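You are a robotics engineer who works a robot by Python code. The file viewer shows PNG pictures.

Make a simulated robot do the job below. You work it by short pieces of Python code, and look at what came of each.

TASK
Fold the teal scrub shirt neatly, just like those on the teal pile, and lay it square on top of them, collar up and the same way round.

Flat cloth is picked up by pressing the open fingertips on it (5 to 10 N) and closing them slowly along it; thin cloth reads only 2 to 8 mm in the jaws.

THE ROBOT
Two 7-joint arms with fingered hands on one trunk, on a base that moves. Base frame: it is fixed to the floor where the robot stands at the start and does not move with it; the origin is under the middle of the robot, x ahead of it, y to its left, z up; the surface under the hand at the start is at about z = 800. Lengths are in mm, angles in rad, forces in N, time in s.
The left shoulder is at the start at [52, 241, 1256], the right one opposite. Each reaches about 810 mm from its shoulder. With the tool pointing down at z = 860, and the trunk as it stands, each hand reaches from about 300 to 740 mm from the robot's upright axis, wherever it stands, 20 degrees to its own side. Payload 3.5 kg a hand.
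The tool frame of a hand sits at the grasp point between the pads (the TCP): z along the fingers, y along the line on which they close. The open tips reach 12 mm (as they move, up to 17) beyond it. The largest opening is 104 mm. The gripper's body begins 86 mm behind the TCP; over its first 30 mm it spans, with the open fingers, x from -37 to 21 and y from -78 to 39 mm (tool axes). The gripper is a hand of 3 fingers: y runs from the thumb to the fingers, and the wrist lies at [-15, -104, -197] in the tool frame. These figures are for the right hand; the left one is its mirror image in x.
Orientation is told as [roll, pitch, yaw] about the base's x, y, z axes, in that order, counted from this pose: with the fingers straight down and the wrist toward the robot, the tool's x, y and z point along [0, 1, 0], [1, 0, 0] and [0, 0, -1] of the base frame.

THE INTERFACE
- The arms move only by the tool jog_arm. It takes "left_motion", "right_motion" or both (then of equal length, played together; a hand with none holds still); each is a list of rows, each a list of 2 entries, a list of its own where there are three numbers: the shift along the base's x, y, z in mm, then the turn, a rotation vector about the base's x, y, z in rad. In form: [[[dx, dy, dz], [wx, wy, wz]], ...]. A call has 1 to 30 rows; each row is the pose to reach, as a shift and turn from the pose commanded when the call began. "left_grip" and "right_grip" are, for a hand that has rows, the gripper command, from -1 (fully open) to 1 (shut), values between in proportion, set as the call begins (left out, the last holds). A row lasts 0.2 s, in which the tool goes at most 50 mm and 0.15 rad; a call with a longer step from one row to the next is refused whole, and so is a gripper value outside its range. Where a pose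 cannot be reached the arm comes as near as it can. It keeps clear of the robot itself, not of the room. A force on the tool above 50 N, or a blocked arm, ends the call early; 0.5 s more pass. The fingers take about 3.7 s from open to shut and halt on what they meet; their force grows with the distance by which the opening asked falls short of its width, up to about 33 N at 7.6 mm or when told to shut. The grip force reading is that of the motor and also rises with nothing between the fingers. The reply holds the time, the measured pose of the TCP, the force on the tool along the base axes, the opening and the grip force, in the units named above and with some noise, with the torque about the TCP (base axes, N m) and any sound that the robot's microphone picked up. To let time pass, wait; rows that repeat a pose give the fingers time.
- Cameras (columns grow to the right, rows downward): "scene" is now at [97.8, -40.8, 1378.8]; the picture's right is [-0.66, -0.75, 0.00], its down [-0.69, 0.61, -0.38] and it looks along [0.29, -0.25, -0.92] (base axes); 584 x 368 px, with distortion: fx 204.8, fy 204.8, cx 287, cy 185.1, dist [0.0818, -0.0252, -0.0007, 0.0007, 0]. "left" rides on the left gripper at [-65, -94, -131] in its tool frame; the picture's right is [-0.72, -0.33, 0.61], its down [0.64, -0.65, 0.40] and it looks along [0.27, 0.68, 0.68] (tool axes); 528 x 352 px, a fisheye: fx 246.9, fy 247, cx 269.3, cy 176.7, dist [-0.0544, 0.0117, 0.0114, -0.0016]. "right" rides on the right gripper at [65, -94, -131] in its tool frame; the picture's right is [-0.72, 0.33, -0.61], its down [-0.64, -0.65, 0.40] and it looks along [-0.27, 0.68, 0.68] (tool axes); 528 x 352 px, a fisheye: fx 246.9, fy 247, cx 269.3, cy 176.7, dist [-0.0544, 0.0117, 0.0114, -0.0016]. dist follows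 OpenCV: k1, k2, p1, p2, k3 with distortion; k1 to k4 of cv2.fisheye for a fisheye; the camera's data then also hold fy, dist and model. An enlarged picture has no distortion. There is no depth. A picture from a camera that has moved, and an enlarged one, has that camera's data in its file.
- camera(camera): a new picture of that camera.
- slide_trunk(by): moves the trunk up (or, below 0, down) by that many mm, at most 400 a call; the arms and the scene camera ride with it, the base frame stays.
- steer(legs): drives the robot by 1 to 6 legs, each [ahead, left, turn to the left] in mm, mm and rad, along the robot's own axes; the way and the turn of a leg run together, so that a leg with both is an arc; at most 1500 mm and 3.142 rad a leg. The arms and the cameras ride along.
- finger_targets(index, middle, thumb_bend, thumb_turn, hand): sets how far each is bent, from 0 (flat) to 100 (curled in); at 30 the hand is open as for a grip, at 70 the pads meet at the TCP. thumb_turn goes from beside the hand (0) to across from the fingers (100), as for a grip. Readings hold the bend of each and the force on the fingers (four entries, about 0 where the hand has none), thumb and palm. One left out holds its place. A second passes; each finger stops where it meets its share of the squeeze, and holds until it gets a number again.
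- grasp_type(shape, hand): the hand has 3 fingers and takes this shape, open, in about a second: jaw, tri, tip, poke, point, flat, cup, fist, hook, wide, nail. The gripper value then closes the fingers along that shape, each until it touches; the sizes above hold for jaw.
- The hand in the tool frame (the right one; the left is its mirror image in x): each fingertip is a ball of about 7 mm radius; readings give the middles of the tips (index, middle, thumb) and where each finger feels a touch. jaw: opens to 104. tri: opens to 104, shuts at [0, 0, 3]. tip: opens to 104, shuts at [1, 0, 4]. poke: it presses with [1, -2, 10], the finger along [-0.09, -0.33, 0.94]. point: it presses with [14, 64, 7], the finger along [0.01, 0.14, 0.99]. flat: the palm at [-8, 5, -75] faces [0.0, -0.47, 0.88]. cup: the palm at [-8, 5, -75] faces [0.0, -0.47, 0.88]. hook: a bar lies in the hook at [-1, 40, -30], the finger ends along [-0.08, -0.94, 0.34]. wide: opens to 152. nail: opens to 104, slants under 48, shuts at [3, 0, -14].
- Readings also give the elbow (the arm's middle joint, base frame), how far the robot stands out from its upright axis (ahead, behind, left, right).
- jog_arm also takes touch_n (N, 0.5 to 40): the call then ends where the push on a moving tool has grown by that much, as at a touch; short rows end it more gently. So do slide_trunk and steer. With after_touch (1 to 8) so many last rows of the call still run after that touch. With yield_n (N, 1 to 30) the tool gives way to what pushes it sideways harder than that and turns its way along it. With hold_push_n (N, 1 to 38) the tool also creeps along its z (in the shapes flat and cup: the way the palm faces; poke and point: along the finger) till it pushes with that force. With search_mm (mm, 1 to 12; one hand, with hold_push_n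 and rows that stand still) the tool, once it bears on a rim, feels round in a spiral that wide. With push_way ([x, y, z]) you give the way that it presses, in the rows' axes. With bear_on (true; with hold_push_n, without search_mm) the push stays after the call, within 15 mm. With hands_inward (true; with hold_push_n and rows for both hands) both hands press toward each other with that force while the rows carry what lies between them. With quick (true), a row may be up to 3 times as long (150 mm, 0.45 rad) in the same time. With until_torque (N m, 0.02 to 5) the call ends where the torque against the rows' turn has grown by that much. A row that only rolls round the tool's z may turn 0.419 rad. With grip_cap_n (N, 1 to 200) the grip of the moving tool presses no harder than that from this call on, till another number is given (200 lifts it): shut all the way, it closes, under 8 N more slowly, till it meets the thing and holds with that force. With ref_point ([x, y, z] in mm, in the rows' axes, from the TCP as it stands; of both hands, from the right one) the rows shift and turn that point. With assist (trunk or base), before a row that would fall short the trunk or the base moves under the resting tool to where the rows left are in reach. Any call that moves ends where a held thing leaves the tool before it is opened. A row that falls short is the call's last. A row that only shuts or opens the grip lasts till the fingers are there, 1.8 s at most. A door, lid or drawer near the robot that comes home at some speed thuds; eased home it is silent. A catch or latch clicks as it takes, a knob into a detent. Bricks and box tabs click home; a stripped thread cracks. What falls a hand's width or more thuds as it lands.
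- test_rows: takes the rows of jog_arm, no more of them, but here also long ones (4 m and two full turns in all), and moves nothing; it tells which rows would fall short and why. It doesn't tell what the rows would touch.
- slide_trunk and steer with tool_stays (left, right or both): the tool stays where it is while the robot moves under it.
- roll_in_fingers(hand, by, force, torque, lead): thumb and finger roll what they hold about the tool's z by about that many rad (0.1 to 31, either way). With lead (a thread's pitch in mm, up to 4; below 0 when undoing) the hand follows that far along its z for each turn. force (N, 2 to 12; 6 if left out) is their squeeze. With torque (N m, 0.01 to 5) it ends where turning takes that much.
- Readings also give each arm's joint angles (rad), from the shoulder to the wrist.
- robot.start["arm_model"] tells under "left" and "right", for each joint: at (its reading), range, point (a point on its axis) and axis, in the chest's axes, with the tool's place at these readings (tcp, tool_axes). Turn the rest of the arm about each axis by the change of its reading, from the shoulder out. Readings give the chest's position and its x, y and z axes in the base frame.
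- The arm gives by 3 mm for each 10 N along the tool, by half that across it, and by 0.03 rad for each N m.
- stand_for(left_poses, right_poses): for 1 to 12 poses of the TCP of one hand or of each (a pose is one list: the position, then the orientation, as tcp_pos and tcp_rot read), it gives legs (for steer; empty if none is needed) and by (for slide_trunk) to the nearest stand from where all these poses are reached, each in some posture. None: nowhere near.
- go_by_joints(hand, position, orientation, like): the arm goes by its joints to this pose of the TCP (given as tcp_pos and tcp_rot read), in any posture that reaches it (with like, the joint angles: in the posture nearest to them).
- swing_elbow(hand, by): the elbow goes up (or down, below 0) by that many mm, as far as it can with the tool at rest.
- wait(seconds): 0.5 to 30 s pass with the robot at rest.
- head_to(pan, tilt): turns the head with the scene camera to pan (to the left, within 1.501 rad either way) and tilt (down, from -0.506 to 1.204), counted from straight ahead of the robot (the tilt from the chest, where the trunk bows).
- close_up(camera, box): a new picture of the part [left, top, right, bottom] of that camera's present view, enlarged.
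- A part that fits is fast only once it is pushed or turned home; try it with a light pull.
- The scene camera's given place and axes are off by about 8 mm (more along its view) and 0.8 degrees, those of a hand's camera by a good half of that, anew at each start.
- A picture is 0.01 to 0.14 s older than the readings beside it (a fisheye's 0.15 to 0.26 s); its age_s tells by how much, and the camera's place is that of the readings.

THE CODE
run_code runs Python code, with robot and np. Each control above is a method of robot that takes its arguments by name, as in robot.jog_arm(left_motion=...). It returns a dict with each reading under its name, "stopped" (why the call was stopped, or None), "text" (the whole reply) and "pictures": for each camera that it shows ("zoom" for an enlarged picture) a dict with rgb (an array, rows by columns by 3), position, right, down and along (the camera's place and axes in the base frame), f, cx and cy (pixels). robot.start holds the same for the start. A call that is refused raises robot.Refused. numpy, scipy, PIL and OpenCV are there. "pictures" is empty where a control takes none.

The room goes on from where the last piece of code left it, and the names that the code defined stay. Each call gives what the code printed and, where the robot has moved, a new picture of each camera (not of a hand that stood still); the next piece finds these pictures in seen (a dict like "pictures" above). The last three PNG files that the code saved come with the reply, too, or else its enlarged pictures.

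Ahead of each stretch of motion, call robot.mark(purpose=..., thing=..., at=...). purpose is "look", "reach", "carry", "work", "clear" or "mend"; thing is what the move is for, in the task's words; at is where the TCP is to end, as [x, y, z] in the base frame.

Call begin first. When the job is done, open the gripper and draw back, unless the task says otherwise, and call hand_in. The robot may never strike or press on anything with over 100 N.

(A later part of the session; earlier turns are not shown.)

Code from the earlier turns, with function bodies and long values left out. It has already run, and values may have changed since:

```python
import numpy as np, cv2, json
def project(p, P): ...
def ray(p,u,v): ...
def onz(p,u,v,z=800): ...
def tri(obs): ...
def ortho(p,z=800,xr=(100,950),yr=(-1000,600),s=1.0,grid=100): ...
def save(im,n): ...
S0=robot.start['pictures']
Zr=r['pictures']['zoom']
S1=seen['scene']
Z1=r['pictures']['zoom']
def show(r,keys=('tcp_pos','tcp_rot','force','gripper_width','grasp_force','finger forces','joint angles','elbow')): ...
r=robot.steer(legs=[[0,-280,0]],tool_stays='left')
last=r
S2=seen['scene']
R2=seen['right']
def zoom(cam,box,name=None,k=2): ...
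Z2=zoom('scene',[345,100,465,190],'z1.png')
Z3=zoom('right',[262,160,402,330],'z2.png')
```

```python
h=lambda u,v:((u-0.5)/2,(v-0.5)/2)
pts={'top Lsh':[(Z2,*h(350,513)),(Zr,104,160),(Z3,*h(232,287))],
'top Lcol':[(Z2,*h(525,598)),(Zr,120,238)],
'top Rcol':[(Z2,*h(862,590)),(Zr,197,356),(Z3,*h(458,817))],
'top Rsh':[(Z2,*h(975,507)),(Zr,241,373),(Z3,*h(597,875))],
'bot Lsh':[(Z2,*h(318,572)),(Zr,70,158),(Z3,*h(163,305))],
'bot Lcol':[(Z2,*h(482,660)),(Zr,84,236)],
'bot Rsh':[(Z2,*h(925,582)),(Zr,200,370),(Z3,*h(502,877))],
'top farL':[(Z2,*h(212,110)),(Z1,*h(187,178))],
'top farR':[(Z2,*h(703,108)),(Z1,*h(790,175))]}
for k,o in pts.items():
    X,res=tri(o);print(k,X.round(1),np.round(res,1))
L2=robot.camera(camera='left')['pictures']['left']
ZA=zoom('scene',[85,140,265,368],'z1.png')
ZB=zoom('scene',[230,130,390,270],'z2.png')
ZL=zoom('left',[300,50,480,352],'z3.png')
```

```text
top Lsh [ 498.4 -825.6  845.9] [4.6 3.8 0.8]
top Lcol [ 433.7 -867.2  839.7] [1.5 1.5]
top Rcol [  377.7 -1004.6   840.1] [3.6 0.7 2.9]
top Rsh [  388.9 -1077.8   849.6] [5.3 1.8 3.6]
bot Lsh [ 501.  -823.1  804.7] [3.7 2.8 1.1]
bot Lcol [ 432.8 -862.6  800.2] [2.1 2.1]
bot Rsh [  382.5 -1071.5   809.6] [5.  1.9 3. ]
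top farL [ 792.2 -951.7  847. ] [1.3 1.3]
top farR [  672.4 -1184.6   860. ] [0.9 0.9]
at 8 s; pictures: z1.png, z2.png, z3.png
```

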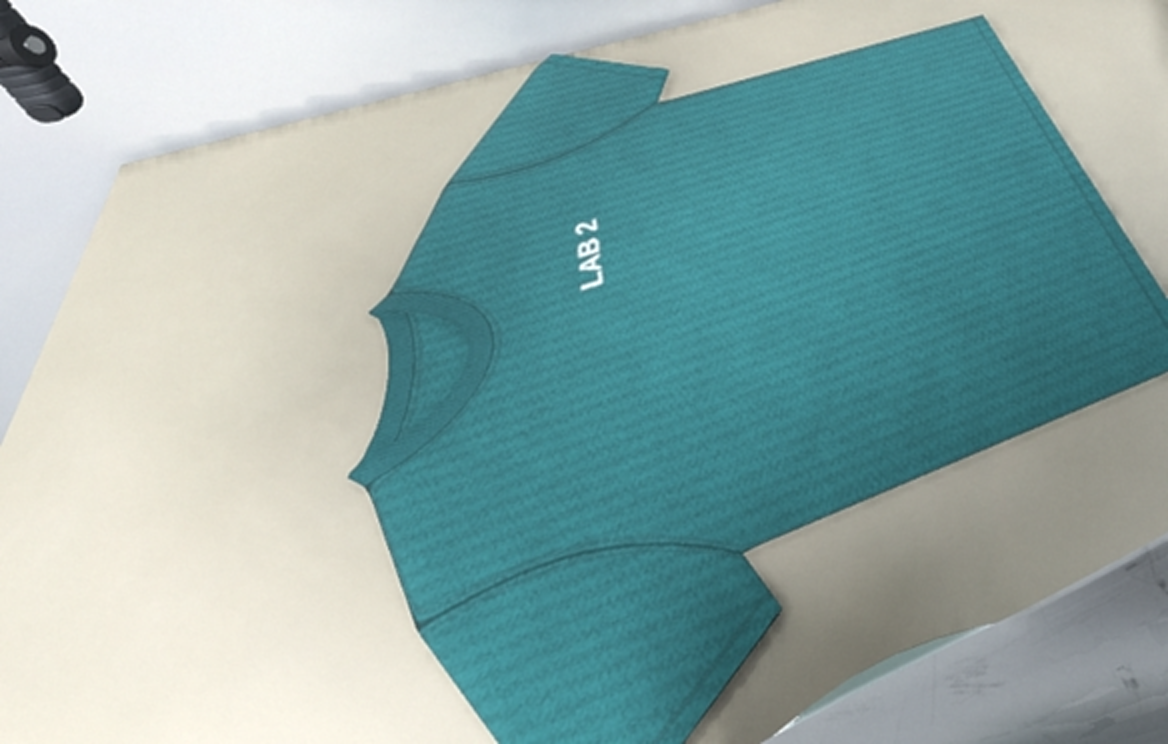

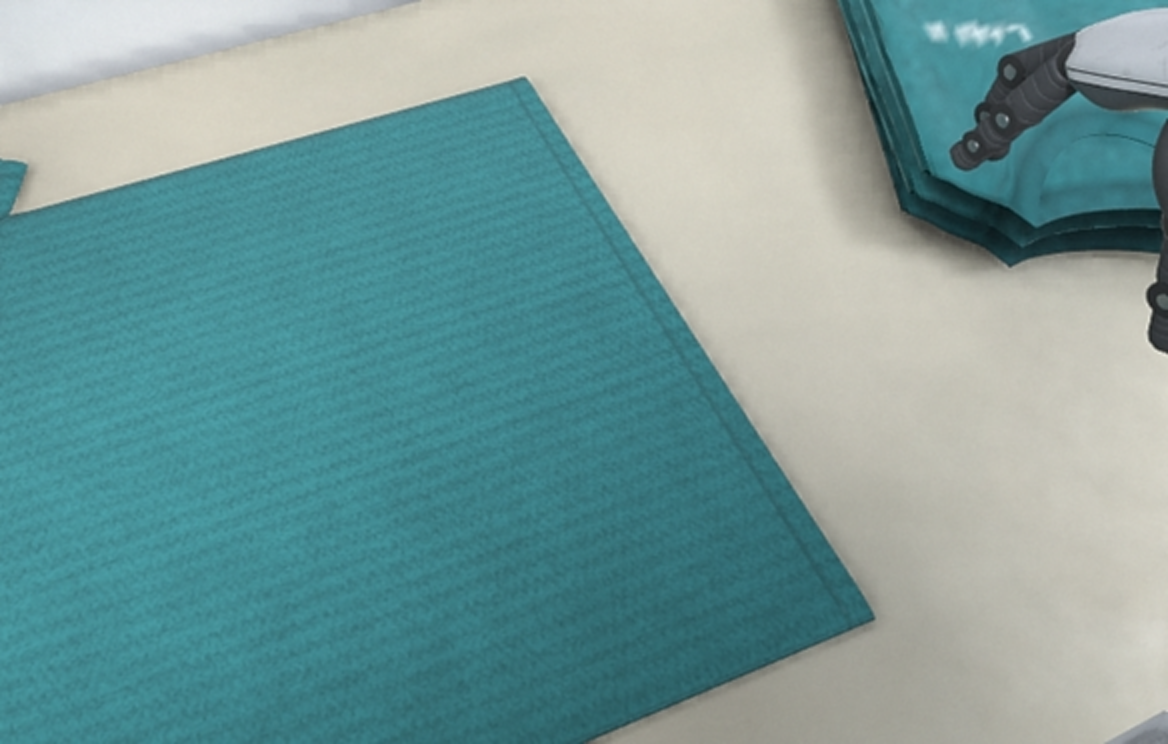

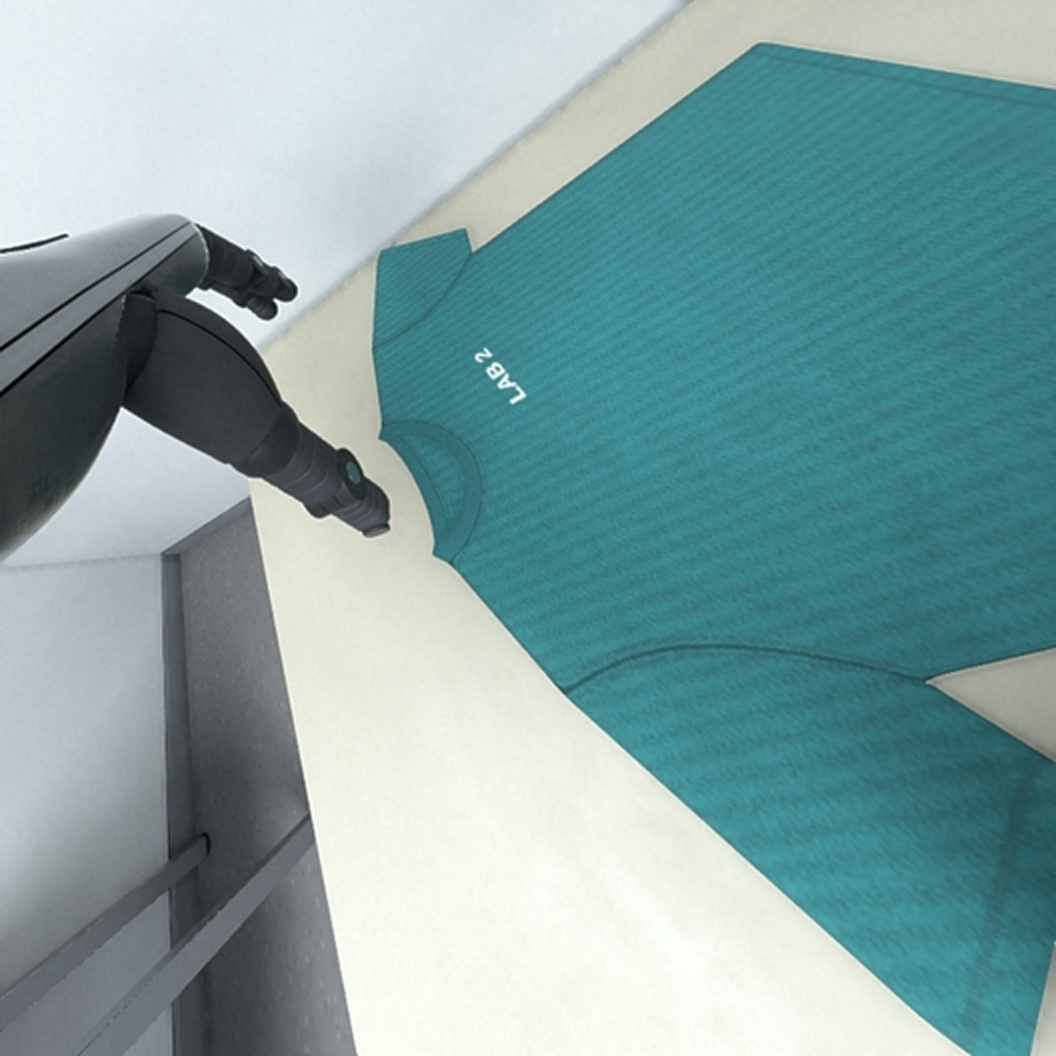

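```python
from scipy.optimize import least_squares
from scipy.spatial.transform import Rotation as Rot
def corr(p,c):
    q=dict(p);A=np.stack([p['right'],p['down'],p['along']],1)
    q['position']=p['position']+A@c[:3]
    B=A@Rot.from_rotvec(c[3:]).as_matrix()
    q['right'],q['down'],q['along']=B[:,0],B[:,1],B[:,2]
    return q
OBS=[]
def add(cam,p,d,sc=2,sd=1.0):
    for k,(u,v) in d.items():
        uv=((u+0.5)/sc-0.5,(v+0.5)/sc-0.5)
        OBS.append((cam,p,k,uv,sd))
add('scene',ZA,dict(fst=(553,55),fsb=(668,70),fap=(660,103),fsh=(446,185),fc=(370,313),nc=(349,477),nsh=(418,628),nap=(744,552),nsb=(782,608),fh=(983,15)))
add('scene',ZB,dict(fh=(527,77),nh=(875,618),bLsh=(901,209),bLc=(1010,266)))
add('left',ZL,dict(fst=(381,250),fsb=(467,228),fap=(472,253),fsh=(372,348),fc=(379,435),nc=(433,553),nsh=(566,692),nap=(925,681),fh=(760,43)))
add('right',S0['right'],dict(nc=(107,90),fc=(216,47),fsh=(322,47),fst=(436,68),fsb=(467,133),nap=(114,392),nsb=(91,454),nh=(524,696),fh=(648,345)))
add('right',R2,dict(nh=(117,265),fh=(253,102)),sc=1)
add('scene',S0['scene'],dict(nh=(760,231),fh=(578,85),fc=(302,333),nc=(353,407),fsb=(400,161),fst=(312,168)))
add('scene',Z2,dict(tLsh=(350,513),tLc=(525,598),tRc=(862,590),tRsh=(975,507),bLsh=(318,572),bLc=(482,660),bRsh=(925,582),tFL=(212,110),tFR=(703,108)),sd=1.5)
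add('scene',Z1,dict(tFL=(187,178),tFR=(790,175)),sd=4)
add('right',Zr,dict(tLsh=(104,160),tLc=(120,238),tRc=(197,356),tRsh=(241,373),bLsh=(70,158),bLc=(84,236),bRsh=(200,370)),sc=1)
add('right',Z3,dict(tLsh=(232,287),tRc=(458,817),tRsh=(597,875),bLsh=(163,305),bRsh=(502,877)))
KNOWN=[('scene',Z2,np.array([369.7,-676.2,1036]),h(411,486),3.0)]
def BA(zprior=None):
    names=sorted({o[2] for o in OBS});cams=['scene','left','right']
    X0=np.array([tri([(o[1],*o[3]) for o in OBS if o[2]==n])[0] if sum(o[2]==n for o in OBS)>1 else onz([o for o in OBS if o[2]==n][0][1],*[o for o in OBS if o[2]==n][0][3]) for n in names])
    flat=[n for n in names if n in('fsb','fap','fsh','fc','nc','nsh','nap','fh','nh')]
    def f(x):
        C={c:x[6*i:6*i+6] for i,c in enumerate(cams)};zt=x[18];X=x[19:].reshape(-1,3);out=[]
        for c,p,k,uv,sd in OBS: out+=list((project(corr(p,C[c]),X[names.index(k)])-uv)/sd)
        for c,p,P,uv,sd in KNOWN: out+=list((project(corr(p,C[c]),P)-uv)/sd)
        for c in cams:
            s=1 if c=='scene' else 0.55
            out+=list(C[c][:3]/(np.array([4,4,7])*s))+list(C[c][3:]/(0.008*s))
        for n in flat: out.append((X[names.index(n),2]-zt)/0.7)
        out.append((zt-zprior[0])/zprior[1] if zprior else (zt-802)/8)
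        return np.array(out)
    s=least_squares(f,np.r_[np.zeros(18),802,X0.ravel()],loss='soft_l1',x_scale='jac')
    C={c:s.x[6*i:6*i+6] for i,c in enumerate(cams)}
    return C,s.x[18],dict(zip(names,s.x[19:].reshape(-1,3))),s
CAL,zt,PT,s=BA()
for c in CAL: print(c,CAL[c][:3].round(1),np.degrees(CAL[c][3:]).round(2))
print(zt,np.sqrt(np.mean(s.fun**2)),np.abs(s.fun).max())
for k,v in PT.items(): print(k,v.round(1))
```

```text
scene [-0.1 -1.2 -7. ] [-0.12  0.24  0.9 ]
left [ 1.3 -0.3  2. ] [-0.15 -0.   -0.34]
right [-0.6  0.5 -0.7] [-0.43  0.16  0.05]
803.5570118241352 0.6636111592754945 3.152215310867348
bLc [ 424.6 -863.2  801.9]
bLsh [ 494.4 -823.9  806.8]
bRsh [  373.  -1069.4   813. ]
fap [ 763.8 -223.3  803.5]
fc [605.9  70.5 803.6]
fh [ 745.2 -636.3  803.7]
fsb [ 812.4 -243.4  803.6]
fsh [738.5   4.9 803.5]
fst [ 905.  -115.1  800.6]
nap [ 266.8 -203.6  803.5]
nc [450.3  76.7 803.5]
nh [ 252.5 -617.9  803.4]
nsb [ 221.  -220.4  800.3]
nsh [314.1  21.3 803.6]
tFL [ 774.6 -952.3  851.8]
tFR [  651.7 -1181.1   863.9]
tLc [ 426.3 -869.2  840.3]
tLsh [ 491.7 -826.8  848.3]
tRc [  369.4 -1004.    842.5]
tRsh [  379.3 -1075.9   852.6]
at 8 s; pictures: none, as the robot has not moved
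```

```python
R0=np.array([[0,1,0],[1,0,0],[0,0,-1.]]).T
def RM(rpy): return Rot.from_euler('xyz',rpy)
def pose(r,hd): return np.r_[r[hd+'_tcp_pos'],r[hd+'_tcp_rot']].astype(float)
CMD={hd:pose(last,hd) for hd in('left','right')}
def rows_from(p0,ps):
    return [[(np.array(p[:3])-p0[:3]).round(2).tolist(),(RM(p[3:])*RM(p0[3:]).inv()).as_rotvec().round(4).tolist()] for p in ps]
def ease(n,a=0.25):
    t=(np.arange(200)+0.5)/200
    v=np.minimum(1,np.minimum(t,1-t)/a+0.15) if a>0 else np.ones_like(t)
    s=np.r_[0,np.cumsum(v)];s/=s[-1]
    return np.interp(np.arange(1,n+1)/n,np.linspace(0,1,201),s)
def bez(ctrl,n,a=0.25):
    ctrl=np.array(ctrl,float);T=np.linspace(0,1,400)
    from math import comb
    m=len(ctrl)-1
    B=sum(comb(m,i)*(T**i*(1-T)**(m-i))[:,None]*ctrl[i] for i in range(m+1))
    d=np.r_[0,np.cumsum(np.linalg.norm(np.diff(B*[1,1,1,200,200,200],axis=0),axis=1)+1e-9)];d/=d[-1]
    return np.stack([np.interp(ease(n,a),d,B[:,j]) for j in range(6)],1)
def steps(p0,ps):
    q=np.vstack([p0,ps]);return np.linalg.norm(np.diff(q[:,:3],axis=0),axis=1).max().round(1),max((RM(q[i+1,3:])*RM(q[i,3:]).inv()).magnitude() for i in range(len(ps))).round(3)
def test(L=None,R=None):
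    kw={}
    if L is not None: kw['left_motion']=rows_from(CMD['left'],L)
    if R is not None: kw['right_motion']=rows_from(CMD['right'],R)
    print(robot.test_rows(**kw)['text'])
def go(L=None,R=None,gl=None,gr=None,quiet=False,**kw):
    global last
    if L is not None: kw['left_motion']=rows_from(CMD['left'],L)
    if R is not None: kw['right_motion']=rows_from(CMD['right'],R)
    if gl is not None: kw['left_grip']=gl
    if gr is not None: kw['right_grip']=gr
    r=robot.jog_arm(**kw);last=r
    soft=r['stopped'] is not None or any(k in kw for k in('hold_push_n','yield_n'))
    for hd,P in(('left',L),('right',R)):
        if P is not None:
            m=pose(r,hd)
            CMD[hd]=m if (soft or np.linalg.norm(m[:3]-np.array(P[-1])[:3])>8) else np.array(P[-1],float)
    if not quiet: show(r)
    return r
H0=np.array([499,-627.]);ev=np.array([0.0415,0.9991]);eu=np.array([0.9991,-0.0415])
def sh(u,v): return H0+u*eu+v*ev
GL=sh(-138,641);GR=sh(-138,24);print(GL,GR)
yw=-0.0415
def both(dx,z,pitch=0): return np.r_[GL+dx*eu,z,0,pitch,yw],np.r_[GR+dx*eu,z,0,pitch,yw]
for path in ([(0,830,0),(0,812,0),(100,1100,0),(100,1330,0),(276,1070,0),(200,1000,0),(0,815,-0.4)],[(0,830,0),(0,812,0),(100,1100,-0.3),(100,1330,-0.5),(100,1400,-0.5),(276,1070,-0.3),(200,1000,-0.3),(0,825,-0.6)]):
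    P=[both(*a) for a in path]
    test([p[0] for p in P],[p[1] for p in P])
```

```text
[387.7257  19.1501] [ 362.1202 -597.2946]
left hand would fall short: row 7 (row 7: joint 5, 7 at its end (1 is at the shoulder); short by 34.0 mm and 0.052 rad; another posture of the arm reaches the last pose; with assist the robot looks for a place from which the rows are in reach)
left fingertips at the last pose, as now bent (base frame): [[442.0, 11.0, 835.0], [444.0, 28.0, 834.0], [334.0, 22.0, 790.0]]
right fingertips at the last pose, as now bent (base frame): [[417.0, -593.0, 835.0], [418.0, -610.0, 834.0], [309.0, -595.0, 790.0]]
left hand would fall short: row 8 (row 8: joint 5, 7 at its end (1 is at the shoulder); short by 110.0 mm and 0.14 rad; another posture of the arm reaches the last pose; with assist the robot looks for a place from which the rows are in reach)
left fingertips at the last pose, as now bent (base frame): [[437.0, 11.0, 855.0], [439.0, 28.0, 855.0], [340.0, 21.0, 790.0]]
right fingertips at the last pose, as now bent (base frame): [[412.0, -593.0, 855.0], [413.0, -610.0, 855.0], [315.0, -595.0, 790.0]]
at 8 s; pictures: scene
```

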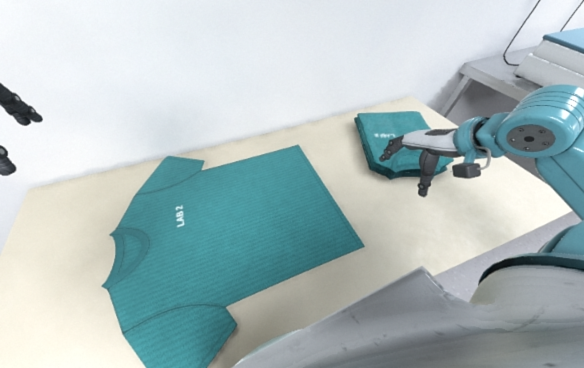

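```python
AM=robot.start['arm_model']
def fk(hd,q,chest=None,full=False):
    m=AM[hd];Rm=np.eye(3);t=np.zeros(3);pts=[]
    for i in range(7):
        p=np.array(m['point'][i]);a=np.array(m['axis'][i]);a=a/np.linalg.norm(a)
        pts.append(Rm@p+t)
        Ri=Rot.from_rotvec(a*(q[i]-m['at'][i])).as_matrix()
        t=Rm@(p-Ri@p)+t;Rm=Rm@Ri
    P=Rm@np.array(m['tcp'])+t;A=Rm@np.array(m['tool_axes']).T
    cp,ca=chest if chest else (np.array(last['chest position']),np.array(last['chest axes']).T)
    if full: return cp+ca@P,ca@A,[cp+ca@p for p in pts]
    return cp+ca@P,ca@A
def ik(hd,ps,q0,chest=None,w=0.02):
    rg=np.array(AM[hd]['range']);Rt=RM(ps[3:]).as_matrix()@R0
    mid=rg.mean(1);half=(rg[:,1]-rg[:,0])/2
    def f(q):
        P,A=fk(hd,q,chest)
        return np.r_[(P-ps[:3])/10,Rot.from_matrix(A@Rt.T).as_rotvec()*30,w*(q-q0),0.05*((q-mid)/half)**3]
    s=least_squares(f,np.clip(q0,rg[:,0]+1e-3,rg[:,1]-1e-3),bounds=(rg[:,0],rg[:,1]))
    return s.x,np.linalg.norm(s.fun[:3])*10,np.linalg.norm(s.fun[3:6])/30
print(fk('left',last['left_joint angles'])[0],fk('right',last['right_joint angles'])[0])
path=[(0,900,0),(0,812,0),(100,1100,-0.2),(100,1330,-0.4),(276,1070,-0.3),(200,1000,-0.3),(0,825,-0.6)]
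for hd,i,q in(('right',1,last['right_joint angles']),('left',0,last['left_joint angles']),('left',0,last['right_joint angles'])):
    q=np.array(q);print(hd)
    for a in path:
        q,e,er=ik(hd,both(*a)[i],q);print(a,q.round(2),round(e,1),round(er,3),fk(hd,q,full=True)[2][3].round())
```

```text
[ 502.49753414  -59.16354433 1203.25422458] [ 311.80868677 -682.4444372  1038.80374077]
right
(0, 900, 0) [-0.22  0.76  0.    2.37  0.41 -1.31  0.57] 0.0 0.0 [  12. -730. 1040.]
(0, 812, 0) [-0.26  0.72 -0.15  2.13  0.25 -1.02  0.6 ] 0.0 0.0 [ 1.000e+00 -7.180e+02  1.031e+03]
(100, 1100, -0.2) [ 0.64  1.16 -0.33  2.33  0.82 -1.45  0.85] 0.0 0.0 [ 142. -796. 1162.]
(100, 1330, -0.4) [ 1.74  1.18 -0.8   2.13  1.19 -1.64  0.83] 0.0 0.0 [ 185. -793. 1287.]
(276, 1070, -0.3) [ 1.24  0.95 -1.07  1.64  0.71 -1.    0.79] 0.0 0.0 [ 237. -752. 1189.]
(200, 1000, -0.3) [ 0.97  1.12 -1.06  1.94  0.48 -0.95  1.05] 0.0 0.0 [ 180. -783. 1169.]
(0, 825, -0.6) [ 0.12  1.17 -1.21  2.03 -1.07 -1.07  2.12] 0.0 0.0 [  66. -789. 1114.]
left
(0, 900, 0) [ 0.98  1.35 -1.48  2.29 -2.74  0.96 -1.86] 0.0 0.0 [ 127.  247. 1199.]
(0, 812, 0) [ 0.    0.96 -0.51  2.06 -2.86  0.94 -2.31] 0.0 0.0 [  62.  197. 1070.]
(100, 1100, -0.2) [ 0.99  1.2  -0.74  2.24 -2.28  1.31 -2.26] 0.0 0.0 [ 164.  233. 1195.]
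(100, 1330, -0.4) [ 1.89  1.15 -1.03  2.06 -1.92  1.49 -2.33] 0.0 0.0 [ 190.  224. 1304.]
(276, 1070, -0.3) [ 1.56  0.88 -1.52  1.52 -2.31  0.81 -2.26] 0.0 0.0 [ 266.  173. 1237.]
(200, 1000, -0.3) [ 1.31  1.06 -1.45  1.84 -2.62  0.84 -2.01] 0.0 0.0 [ 216.  207. 1200.]
(0, 825, -0.6) [-0.49  0.4   0.06  1.97 -2.86  0.15 -3.  ] 8.3 0.051 [ -75.   77. 1008.]
left
(0, 900, 0) [-0.09  0.75 -0.08  2.29  0.45 -1.31  0.49] 0.0 0.0 [  41.  162. 1032.]
(0, 812, 0) [-0.13  0.71 -0.22  2.06  0.31 -1.02  0.51] 0.0 0.0 [  28.  151. 1024.]
(100, 1100, -0.2) [ 0.76  1.06 -0.43  2.24  0.81 -1.44  0.75] 0.0 0.0 [ 171.  216. 1149.]
(100, 1330, -0.4) [ 1.73  1.1  -0.83  2.06  1.18 -1.58  0.77] 0.0 0.0 [ 206.  218. 1287.]
(276, 1070, -0.3) [ 1.28  0.83 -1.08  1.52  0.74 -0.96  0.69] 0.0 0.0 [ 264.  163. 1186.]
(200, 1000, -0.3) [ 1.01  1.01 -1.06  1.84  0.53 -0.93  0.93] 0.0 0.0 [ 206.  200. 1158.]
(0, 825, -0.6) [ 0.16  1.14 -1.17  1.98 -1.06 -0.94  2.1 ] 0.0 0.0 [  74.  222. 1109.]
at 8 s; pictures: none, as the robot has not moved
```

```python
q0=np.array(last['left_joint angles'])
for z,qq in((900,[0.1,0.8,-0.3,2.28,0.3,-1.25,0.65]),(900,[0.55,1.05,-0.85,2.29,0.05,-1.1,1.0])):
    q1,e,er=ik('left',both(0,z)[0],np.array(qq),w=0.2);print(q1.round(2),e)
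    for t in np.linspace(0,1,9):
        P,A,pts=fk('left',q0+(q1-q0)*t,full=True);print(round(t,2),P.round(),A[:,2].round(2),pts[3].round(),pts[5].round())
```

```text
[-0.05  0.91 -0.19  2.29  0.47 -1.23  0.66] 0.00792783431507867
0.0 [ 502.  -59. 1203.] [-0.  0. -1.] [ 252.  179. 1315.] [ 398.  -44. 1401.]
0.12 [ 459. -180. 1185.] [-0.24 -0.6  -0.76] [ 259.  180. 1269.] [ 404.  -44. 1354.]
0.25 [ 426. -250. 1233.] [-0.34 -0.93 -0.12] [ 255.  181. 1222.] [ 403.  -40. 1309.]
0.38 [ 441. -250. 1295.] [-0.06 -0.85  0.53] [ 241.  182. 1177.] [ 397.  -33. 1265.]
0.5 [ 497. -195. 1311.] [ 0.47 -0.45  0.75] [ 216.  184. 1138.] [ 385.  -22. 1224.]
0.62 [ 552. -117. 1251.] [ 0.91 -0.02  0.41] [ 183.  186. 1105.] [ 367.   -9. 1185.]
0.75 [ 561.  -46. 1132.] [ 0.94  0.23 -0.24] [ 143.  188. 1081.] [ 344.    6. 1151.]
0.88 [ 502.   -1. 1000.] [ 0.56  0.21 -0.8 ] [  99.  191. 1068.] [ 316.   22. 1121.]
1.0 [388.  19. 900.] [-0.  0. -1.] [  53.  194. 1065.] [ 284.   39. 1097.]
[ 0.43  1.29 -0.87  2.29  0.44 -1.02  1.12] 0.008620651017401358
0.0 [ 502.  -59. 1203.] [-0.  0. -1.] [ 252.  179. 1315.] [ 398.  -44. 1401.]
0.12 [ 465. -153. 1174.] [-0.21 -0.59 -0.78] [ 248.  189. 1278.] [ 404.  -31. 1351.]
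0.25 [ 440. -212. 1197.] [-0.24 -0.95 -0.21] [ 237.  198. 1245.] [ 403.  -19. 1304.]
0.38 [ 452. -222. 1232.] [ 0.08 -0.94  0.34] [ 220.  207. 1216.] [ 395.   -7. 1258.]
0.5 [ 495. -188. 1234.] [ 0.6  -0.63  0.5 ] [ 200.  216. 1193.] [ 381.    4. 1217.]
0.62 [ 533. -130. 1183.] [ 0.96 -0.23  0.17] [ 176.  223. 1176.] [ 362.   15. 1179.]
0.75 [ 534.  -69. 1089.] [ 0.92  0.05 -0.4 ] [ 151.  230. 1166.] [ 339.   24. 1147.]
0.88 [484. -18. 984.] [ 0.51  0.11 -0.85] [ 127.  237. 1163.] [ 312.   32. 1119.]
1.0 [388.  19. 900.] [ 0.  0. -1.] [ 105.  243. 1165.] [ 284.   39. 1097.]
at 8 s; pictures: none, as the robot has not moved
```

```python
for hd,q,pp in(('left',[0.98,1.35,-1.48,2.29,-2.74,0.96,-1.86],(620,-290)),('left',[-0.05,0.91,-0.19,2.29,0.47,-1.23,0.66],(620,-290)),('right',[-0.22,0.76,0,2.37,0.41,-1.31,0.57],(390,-280))):
    for sgn in(-1,1):
        qq=np.array(q);print(hd,sgn)
        for z,yaw in((900,0),(900,0.8*sgn),(815,1.57*sgn),(1200,1.57*sgn)):
            qq,e,er=ik(hd,np.r_[pp,z,0,0,yaw],qq);print('  ',z,yaw,qq.round(2),round(e,1),round(er,3),fk(hd,qq,full=True)[2][3].round())
```

```text
left -1
   900 0 [ 1.41  0.   -1.73  0.94 -2.32  1.   -1.89] 0.0 0.0 [ 343.  -69. 1177.]
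   900 -0.8 [ 1.52  0.11 -1.95  0.95 -1.57  0.52 -3.  ] 8.4 0.034 [ 350.  -34. 1203.]
   815 -1.57 [ 1.39 -0.08 -2.57  0.41 -2.86 -0.79 -1.85] 44.1 0.174 [ 334.  -82. 1152.]
   1200 -1.57 [ 2.07 -0.08 -2.57  0.49 -2.86 -1.3  -1.36] 24.9 0.16 [ 336.  -80. 1355.]
left 1
   900 0 [ 1.41  0.   -1.73  0.94 -2.32  1.   -1.89] 0.0 0.0 [ 343.  -69. 1177.]
   900 0.8 [ 1.34 -0.4  -1.58  0.3  -2.44  1.33 -1.45] 11.0 0.025 [ 305. -186. 1173.]
   815 1.57 [ 1.23 -0.4  -1.58  0.24 -2.33  1.48 -0.81] 77.3 0.183 [ 294. -186. 1146.]
   1200 1.57 [ 1.94 -0.4  -1.62  0.31 -1.91  2.01 -1.05] 58.9 0.142 [ 309. -186. 1328.]
left -1
   900 0 [ 1.07 -0.07 -1.    0.94  0.26 -1.19  0.89] 0.0 0.0 [ 309.  -86. 1102.]
   900 -0.8 [ 1.15  0.04 -1.04  0.82  0.98 -0.91 -0.19] 0.0 0.0 [ 323.  -55. 1122.]
   815 -1.57 [ 1.21 -0.14 -1.16  0.2   1.71 -0.99 -1.53] 45.4 0.099 [ 323. -111. 1139.]
   1200 -1.57 [ 1.85 -0.15 -1.03  0.2   1.7  -1.55 -1.14] 22.0 0.054 [ 338. -112. 1326.]
left 1
   900 0 [ 1.07 -0.07 -1.    0.94  0.26 -1.19  0.89] 0.0 0.0 [ 309.  -86. 1102.]
   900 0.8 [ 1.34 -0.4  -1.57  0.3   0.69 -1.33  1.69] 11.0 0.025 [ 305. -186. 1172.]
   815 1.57 [ 1.23 -0.4  -1.57  0.24  0.81 -1.48  2.33] 77.3 0.183 [ 294. -186. 1146.]
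   1200 1.57 [ 1.94 -0.4  -1.62  0.31  1.23 -2.01  2.09] 58.9 0.142 [ 309. -186. 1328.]
right -1
   900 0 [ 0.32 -0.02 -0.87  2.   -0.32 -1.72  0.77] 0.0 0.0 [ 140. -496.  968.]
   900 -0.8 [ 0.31 -0.33 -0.81  1.69 -0.79 -1.99  1.29] 0.0 0.0 [ 132. -406.  988.]
   815 -1.57 [ 0.55 -0.4  -0.75  0.98 -0.43 -2.01  2.28] 19.2 0.032 [ 190. -387. 1023.]
   1200 -1.57 [ 0.33 -0.4  -0.71  2.12 -1.32 -2.01  1.22] 169.8 0.593 [ 137. -387.  999.]
right 1
   900 0 [ 0.32 -0.02 -0.87  2.   -0.32 -1.72  0.77] 0.0 0.0 [ 140. -496.  968.]
   900 0.8 [ 0.63  0.37 -1.01  2.03  0.46 -1.35  0.38] 0.0 0.0 [ 214. -608. 1015.]
   815 1.57 [ 0.72  0.36 -1.09  1.57  1.11 -1.07 -0.69] 0.0 0.0 [ 234. -605. 1029.]
   1200 1.57 [ 1.66  0.43 -1.09  1.81  1.79 -1.4  -0.15] 0.0 0.0 [ 337. -624. 1269.]
at 8 s; pictures: none, as the robot has not moved
```

```python
robot.mark(purpose='reach',thing='teal scrub shirt, near fold line at shoulder and hem',at=[388,19,835])
pl=both(0,980)[0]
q1,e,er=ik('left',pl,np.array([0.43,1.1,-0.6,2.29,0.5,-1.2,0.9]),w=0.2);print(q1.round(2),e)
r=robot.go_by_joints(hand='left',position=pl[:3].tolist(),orientation=pl[3:].tolist(),like=q1.tolist());show(r);last=r
CMD['left']=pose(r,'left')
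pL,pR=both(0,835)
L=bez([CMD['left'],pL],9);R=bez([CMD['right'],np.r_[pR[:2],950,pR[3:]],pR],9)
print(steps(CMD['left'],L),steps(CMD['right'],R))
r=go(L,R,gl=-0.15,gr=-0.15)
print(r['left_fingertips'],r['right_fingertips'],r['stands out'])
```

```text
[ 0.37  1.34 -0.54  2.43  0.71 -1.2   1.01] 0.011663635916895721
t 12.2 stopped None robot [1.1, -280.6, 0.001] trunk [-352.0, 402.0] chest [32.1, -281.7, 1258.7]
  left tcp_pos=[387.8, 19.4, 980.0] | tcp_rot=[0.002, -0.002, -0.042] | force=[0.0, -0.3, 0.4] | gripper_width=103.6 | grasp_force=0.2 | finger forces=[0.0, 0.0, 0.0, 0.0, 0.1, 0.0] | joint angles=[0.38, 1.344, -0.548, 2.428, 0.703, -1.196, 1.012] | elbow=[99.0, 249.0, 1185.1]
  right tcp_pos=[311.9, -682.2, 1038.9] | tcp_rot=[-0.002, 0.002, 0.002] | force=[-0.2, 0.5, 1.3] | gripper_width=103.6 | grasp_force=0.1 | finger forces=[0.1, 0.0, 0.1, 0.1, 0.1, 0.0] | joint angles=[-0.564, 0.932, 0.887, 2.512, 1.098, -1.442, 0.387] | elbow=[-32.0, -778.0, 1117.0]
Traceback (most recent call last):
  File "code14", line 9, in <module>
    print(steps(CMD['left'],L),steps(CMD['right'],R))
          ~~~~~^^^^^^^^^^^^^^^
  File "code10", line 21, in steps
    q=np.vstack([p0,ps]);return np.linalg.norm(np.diff(q[:,:3],axis=0),axis=1).max().round(1),max((RM(q[i+1,3:])*RM(q[i,3:]).inv()).magnitude() for i in range(len(ps))).round(3)
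                                                                                              ^^^^^^^^^^^^^^^^^^^^^^^^^^^^^^^^^^^^^^^^^^^^^^^^^^^^^^^^^^^^^^^^^^^^^^^^^^^^^^^^
AttributeError: 'float' object has no attribute 'round'
at 12 s; pictures: scene, left
```

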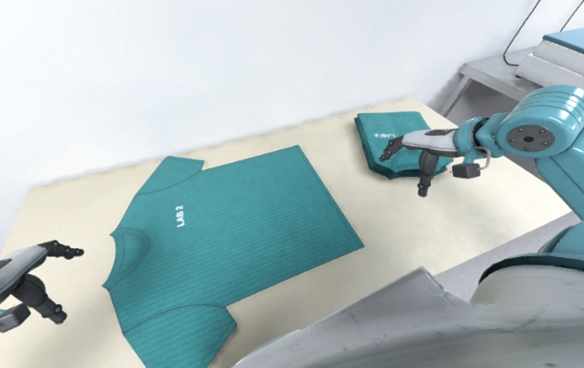

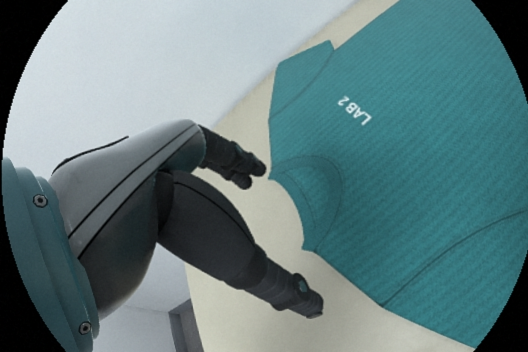

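```python
def steps(p0,ps):
    q=np.vstack([p0,ps]);return round(float(np.linalg.norm(np.diff(q[:,:3],axis=0),axis=1).max()),1),round(float(max((RM(q[i+1,3:])*RM(q[i,3:]).inv()).magnitude() for i in range(len(ps)))),3)
L3=seen['left']
print(steps(CMD['left'],L),steps(CMD['right'],R))
r=go(L,R,gl=-0.15,gr=-0.15)
print(r['left_fingertips'],r['right_fingertips'],r['stands out'])
```

```text
(19.7, 0.0) (31.7, 0.009)
t 13.1 stopped None robot [1.1, -280.6, 0.001] trunk [-352.0, 402.0] chest [31.8, -281.6, 1258.7]
  left tcp_pos=[387.2, 19.0, 956.4] | tcp_rot=[0.002, -0.003, -0.044] | force=[0.0, -0.2, 0.0] | gripper_width=61.4 | grasp_force=0.1 | finger forces=[0.1, 0.0, 0.1, 0.1, 0.1, 0.0] | joint angles=[0.332, 1.316, -0.581, 2.398, 0.62, -1.155, 1.021] | elbow=[97.0, 247.0, 1174.0]
  right tcp_pos=[320.5, -671.3, 1024.3] | tcp_rot=[-0.002, 0.002, 0.002] | force=[-0.5, -0.1, 0.9] | gripper_width=62.0 | grasp_force=16.1 | finger forces=[0.1, 0.0, 0.1, 0.0, 0.1, 0.1] | joint angles=[-0.552, 0.958, 0.78, 2.512, 1.021, -1.396, 0.44] | elbow=[-26.0, -780.0, 1119.0]
  > right hand out of reach, approached as far as the arm can: row 2 (row 2: joint 4 at its end (1 is at the shoulder); short by 18.0 mm and 0.017 rad)
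  > left joints allow a turn about the tool's z of: [4.014, -0.873]
  > right joints allow a turn about the tool's z of: [0.0, -3.84]
[[-5.9, 37.6, 4.4], [11.0, 39.8, 4.3], [0.4, -35.7, 2.8]] [[5.5, 37.5, 4.3], [-10.5, 41.3, 3.7], [-0.3, -36.1, 2.8]] [460.0, 240.0, 600.0, 570.0]
at 13 s; pictures: scene, right, left
```

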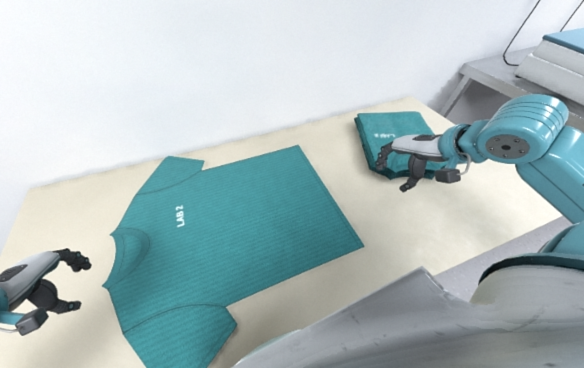

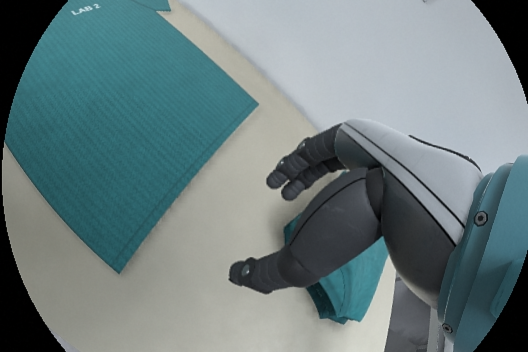

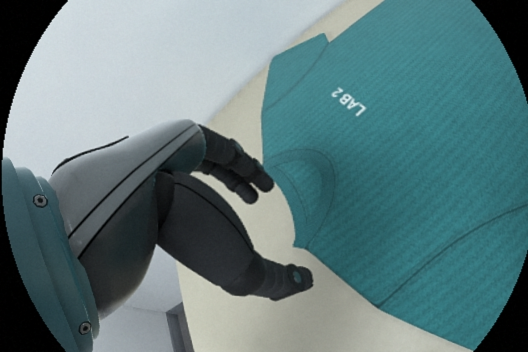

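```python
CMD['left']=pose(last,'left');CMD['right']=pose(last,'right')
def ok(L=None,R=None):
    kw={}
    if L is not None: kw['left_motion']=rows_from(CMD['left'],L)
    if R is not None: kw['right_motion']=rows_from(CMD['right'],R)
    t=robot.test_rows(**kw)['text']
    bad=[l for l in t.split('\n') if 'fingertips at' not in l]
    print('TEST',bad)
    return not any('short' in l and 'no row' not in l.lower() for l in bad)
L=bez([CMD['left'],pL],8);R=bez([CMD['right'],np.r_[362,-665,900,pR[3:]],pR],8)
print(steps(CMD['left'],L),steps(CMD['right'],R))
if ok(L,R):
    r=go(L,R)
    print(r['left_fingertips'],r['right_fingertips'],r['stands out'])
```

```text
(18.5, 0.001) (32.5, 0.009)
TEST ['every row is in reach']
t 15.3 stopped None robot [1.1, -280.6, 0.001] trunk [-352.0, 402.0] chest [32.0, -281.6, 1258.7]
  left tcp_pos=[388.0, 19.1, 834.8] | tcp_rot=[-0.005, 0.0, -0.044] | force=[0.7, -0.5, 0.0] | gripper_width=60.4 | grasp_force=0.0 | finger forces=[0.0, 0.0, 0.0, 0.1, 0.1, 0.0] | joint angles=[0.168, 1.114, -0.703, 2.124, 0.302, -0.939, 1.011] | elbow=[86.1, 221.0, 1109.0]
  right tcp_pos=[363.0, -596.6, 835.4] | tcp_rot=[-0.002, 0.0, -0.047] | force=[0.1, -0.7, 0.9] | gripper_width=59.7 | grasp_force=0.0 | finger forces=[0.0, 0.1, 0.0, 0.0, 0.0, 0.0] | joint angles=[-0.255, 0.714, -0.108, 2.196, 0.279, -1.105, 0.579] | elbow=[1.0, -717.0, 1031.0]
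  > left joints allow a turn about the tool's z of: [0.698, -1.745]
  > right joints allow a turn about the tool's z of: [1.745, -4.014]
[[-6.7, 37.0, 3.1], [10.6, 36.8, 3.2], [0.0, -37.6, 2.7]] [[6.1, 37.3, 4.4], [-10.4, 36.4, 3.8], [0.0, -37.9, 2.7]] [460.0, 240.0, 580.0, 510.0]
at 15 s; pictures: scene, right, left
```

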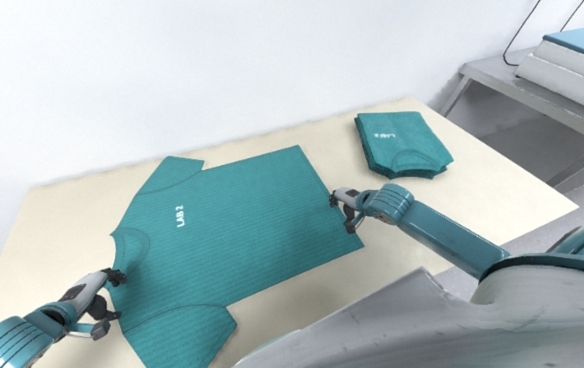

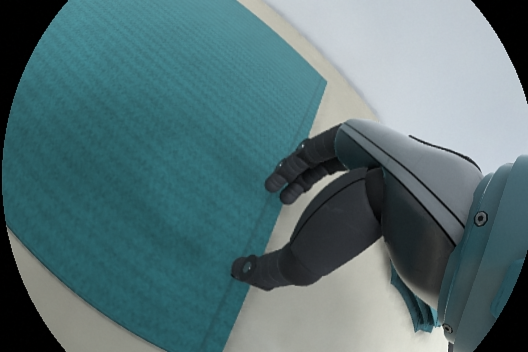

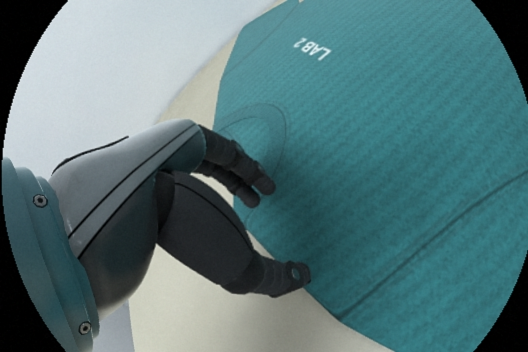

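```python
S4=seen['scene'];L4=seen['left'];R4=seen['right']
Z4=zoom('scene',[345,105,465,185],'z1.png')
def tips(r,hd):
    A=RM(r[hd+'_tcp_rot']).as_matrix()@R0
    return np.array(r[hd+'_tcp_pos'])+np.array(r[hd+'_fingertips'])@A.T
def orth2(cam,p,z,xr,yr,s,marks=(),grid=50):
    im=ortho(corr(p,CAL[cam]),z=z,xr=xr,yr=yr,s=s,grid=grid)
    for m in marks: cv2.circle(im,(int(round((yr[1]-m[1])*s)),int(round((xr[1]-m[0])*s))),max(3,int(3*s)),(255,255,0),1)
    return im
a=orth2('left',L4,803,(280,640),(-100,140),2.2,list(tips(last,'left'))+[PT['nc'],PT['fc'],PT['nsh']])
b=orth2('right',R4,803,(230,590),(-700,-460),2.2,list(tips(last,'right'))+[PT['nh']])
save(np.hstack([a,b]),'o1.png')
save(orth2('scene',Z4,848,(330,830),(-1250,-780),2),'o2.png')
```

```text
at 15 s; pictures: z1.png, o1.png, o2.png
```

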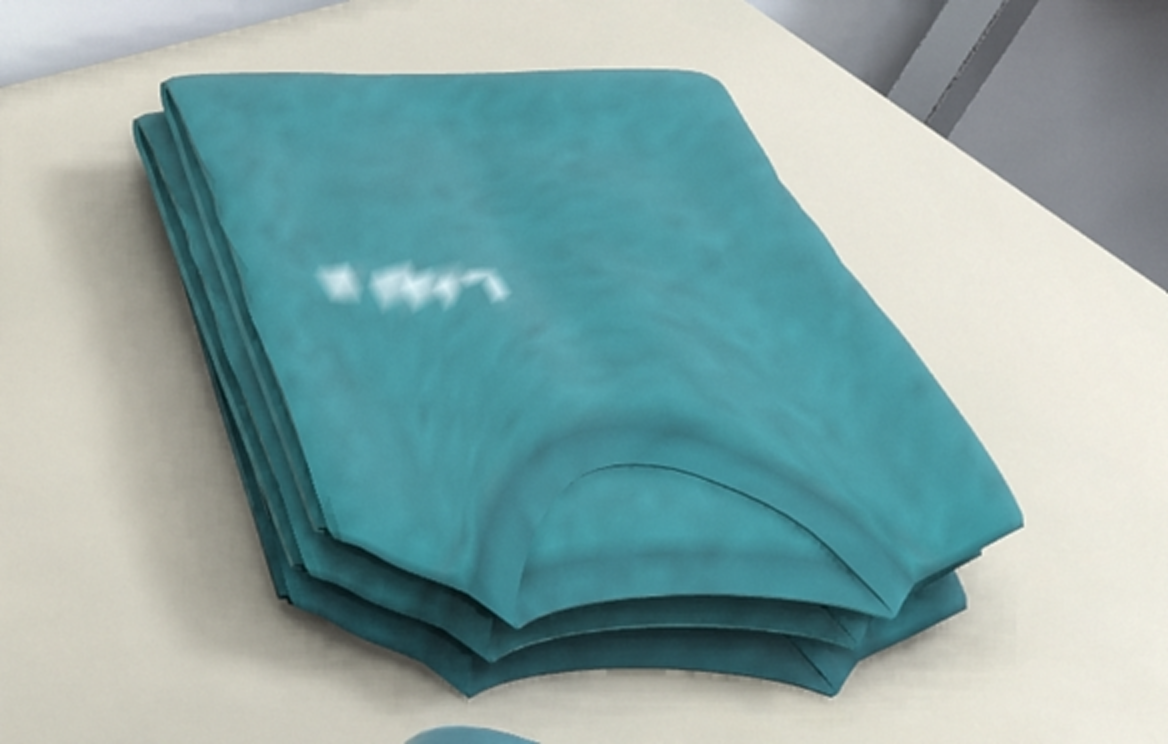

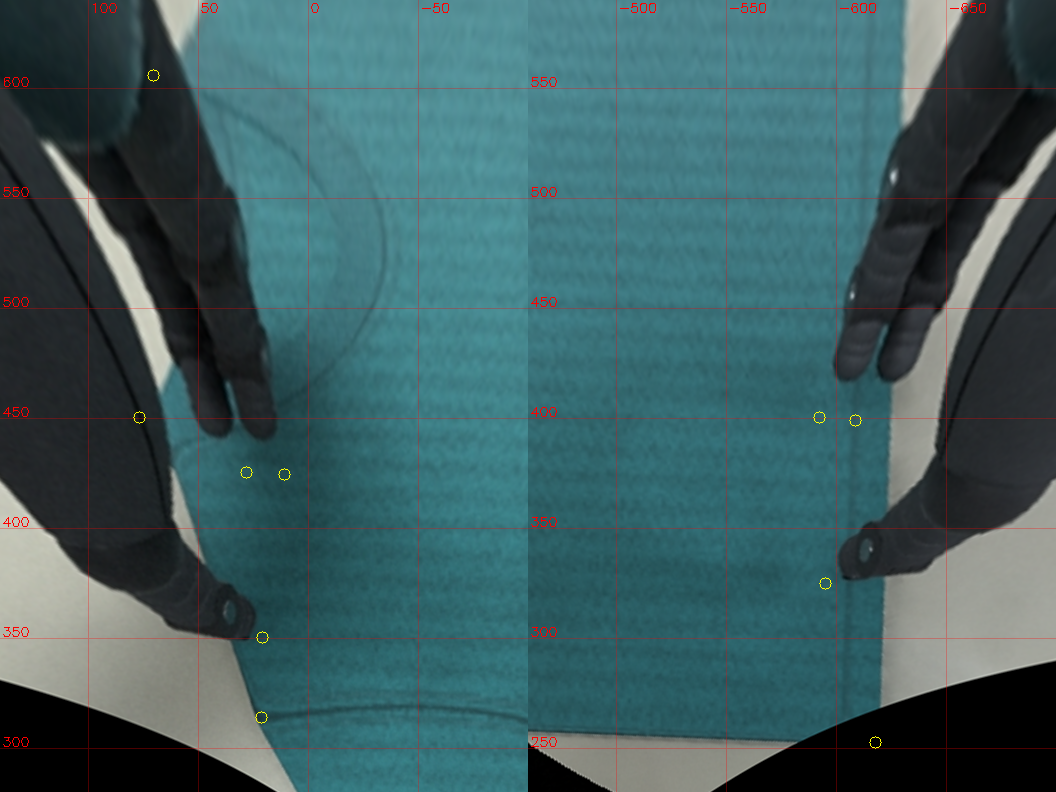

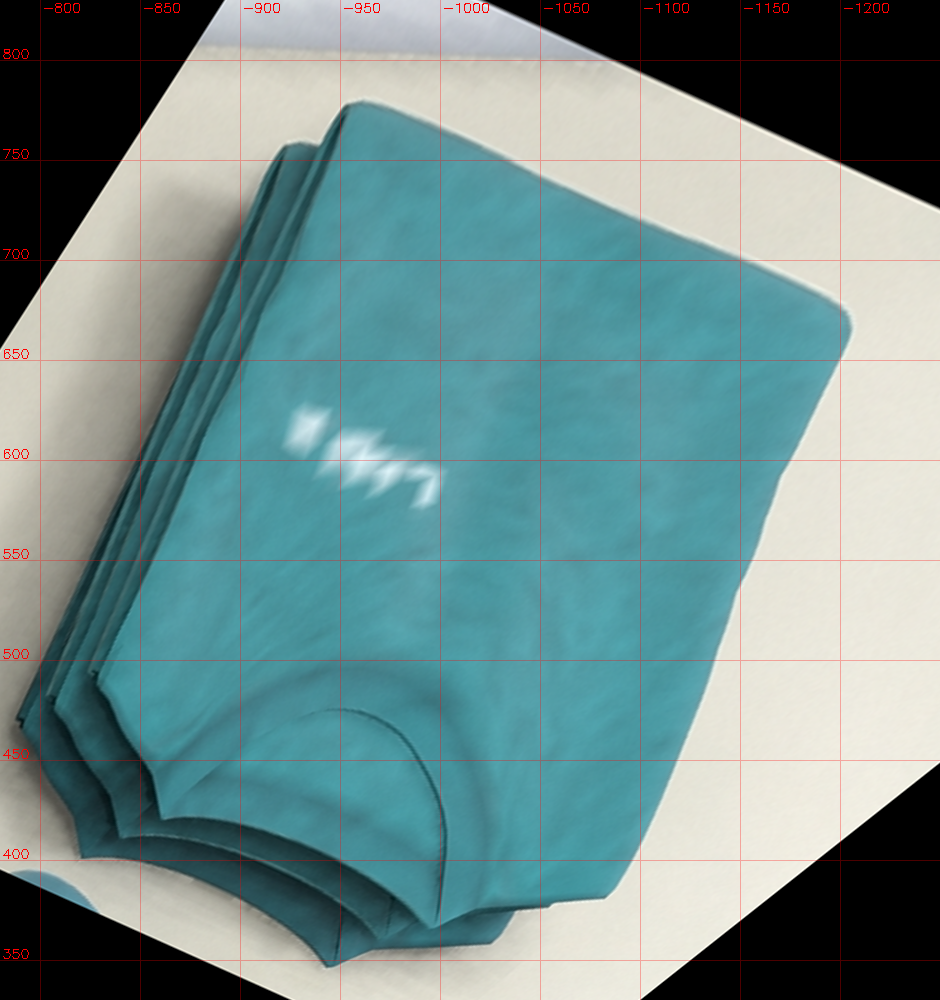

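```python
robot.mark(purpose='reach',thing='teal scrub shirt, near fold line at shoulder and hem',at=[388,19,811])
zs=[828,822,818,815,812,809,806]
L=[np.r_[CMD['left'][:2],z,CMD['left'][3:]] for z in zs];R=[np.r_[CMD['right'][:2],z,CMD['right'][3:]] for z in zs]
r=go(L,R,touch_n=3.5)
r=go([CMD['left']]*4,[CMD['right']]*4,hold_push_n=7.5)
print(r['left_fingertips'],r['right_fingertips'])
```

```text
t 17.3 stopped stopped in row 7 (left hand): the force on the tool changed by as much as was asked; the commanded pose now lies on the row's line, as far along as the tool got robot [1.1, -280.6, 0.001] trunk [-353.0, 401.0] chest [31.7, -281.6, 1258.7]
  left tcp_pos=[388.4, 19.3, 813.7] | tcp_rot=[-0.005, -0.002, -0.044] | force=[0.4, -0.1, 1.8] | gripper_width=60.4 | grasp_force=0.0 | finger forces=[0.0, 0.0, 0.0, 0.1, 0.1, 0.1] | joint angles=[0.15, 1.07, -0.716, 2.061, 0.257, -0.897, 1.005] | elbow=[84.0, 214.0, 1097.0]
  right tcp_pos=[362.4, -597.4, 813.8] | tcp_rot=[0.0, -0.002, -0.047] | force=[0.7, -0.1, 1.9] | gripper_width=59.7 | grasp_force=0.1 | finger forces=[0.0, 0.0, 0.0, 0.1, 0.0, 0.0] | joint angles=[-0.26, 0.688, -0.129, 2.131, 0.248, -1.038, 0.567] | elbow=[-2.0, -710.0, 1026.0]
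  > left joints allow a turn about the tool's z of: [0.524, -1.92]
  > right joints allow a turn about the tool's z of: [1.571, -4.014]
  > stopped in row 7 (left hand): the force on the tool changed by as much as was asked; the commanded pose now lies on the row's line, as far along as the tool got
t 18.6 stopped None robot [1.1, -280.6, 0.001] trunk [-353.0, 401.0] chest [31.0, -281.7, 1258.8]
  left tcp_pos=[388.9, 19.3, 813.0] | tcp_rot=[-0.005, -0.007, -0.044] | force=[-0.9, -0.6, 8.5] | gripper_width=59.7 | grasp_force=0.1 | finger forces=[0.1, 0.0, 0.1, 0.1, 0.0, 0.1] | joint angles=[0.147, 1.066, -0.714, 2.056, 0.25, -0.892, 1.007] | elbow=[83.0, 214.0, 1096.0]
  right tcp_pos=[363.5, -597.5, 813.1] | tcp_rot=[0.002, -0.003, -0.045] | force=[-0.6, 0.4, 7.2] | gripper_width=59.7 | grasp_force=0.1 | finger forces=[0.0, 0.1, 0.0, 0.0, 0.0, 0.0] | joint angles=[-0.257, 0.686, -0.131, 2.124, 0.25, -1.031, 0.565] | elbow=[-2.0, -710.0, 1026.0]
  > left joints allow a turn about the tool's z of: [0.524, -1.92]
  > right joints allow a turn about the tool's z of: [1.571, -4.014]
[[-6.7, 37.0, 3.1], [10.6, 36.8, 3.2], [0.0, -37.6, 2.7]] [[6.1, 37.3, 4.4], [-11.4, 35.6, 3.9], [0.0, -37.9, 2.7]]
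at 19 s; pictures: scene, right, left
```

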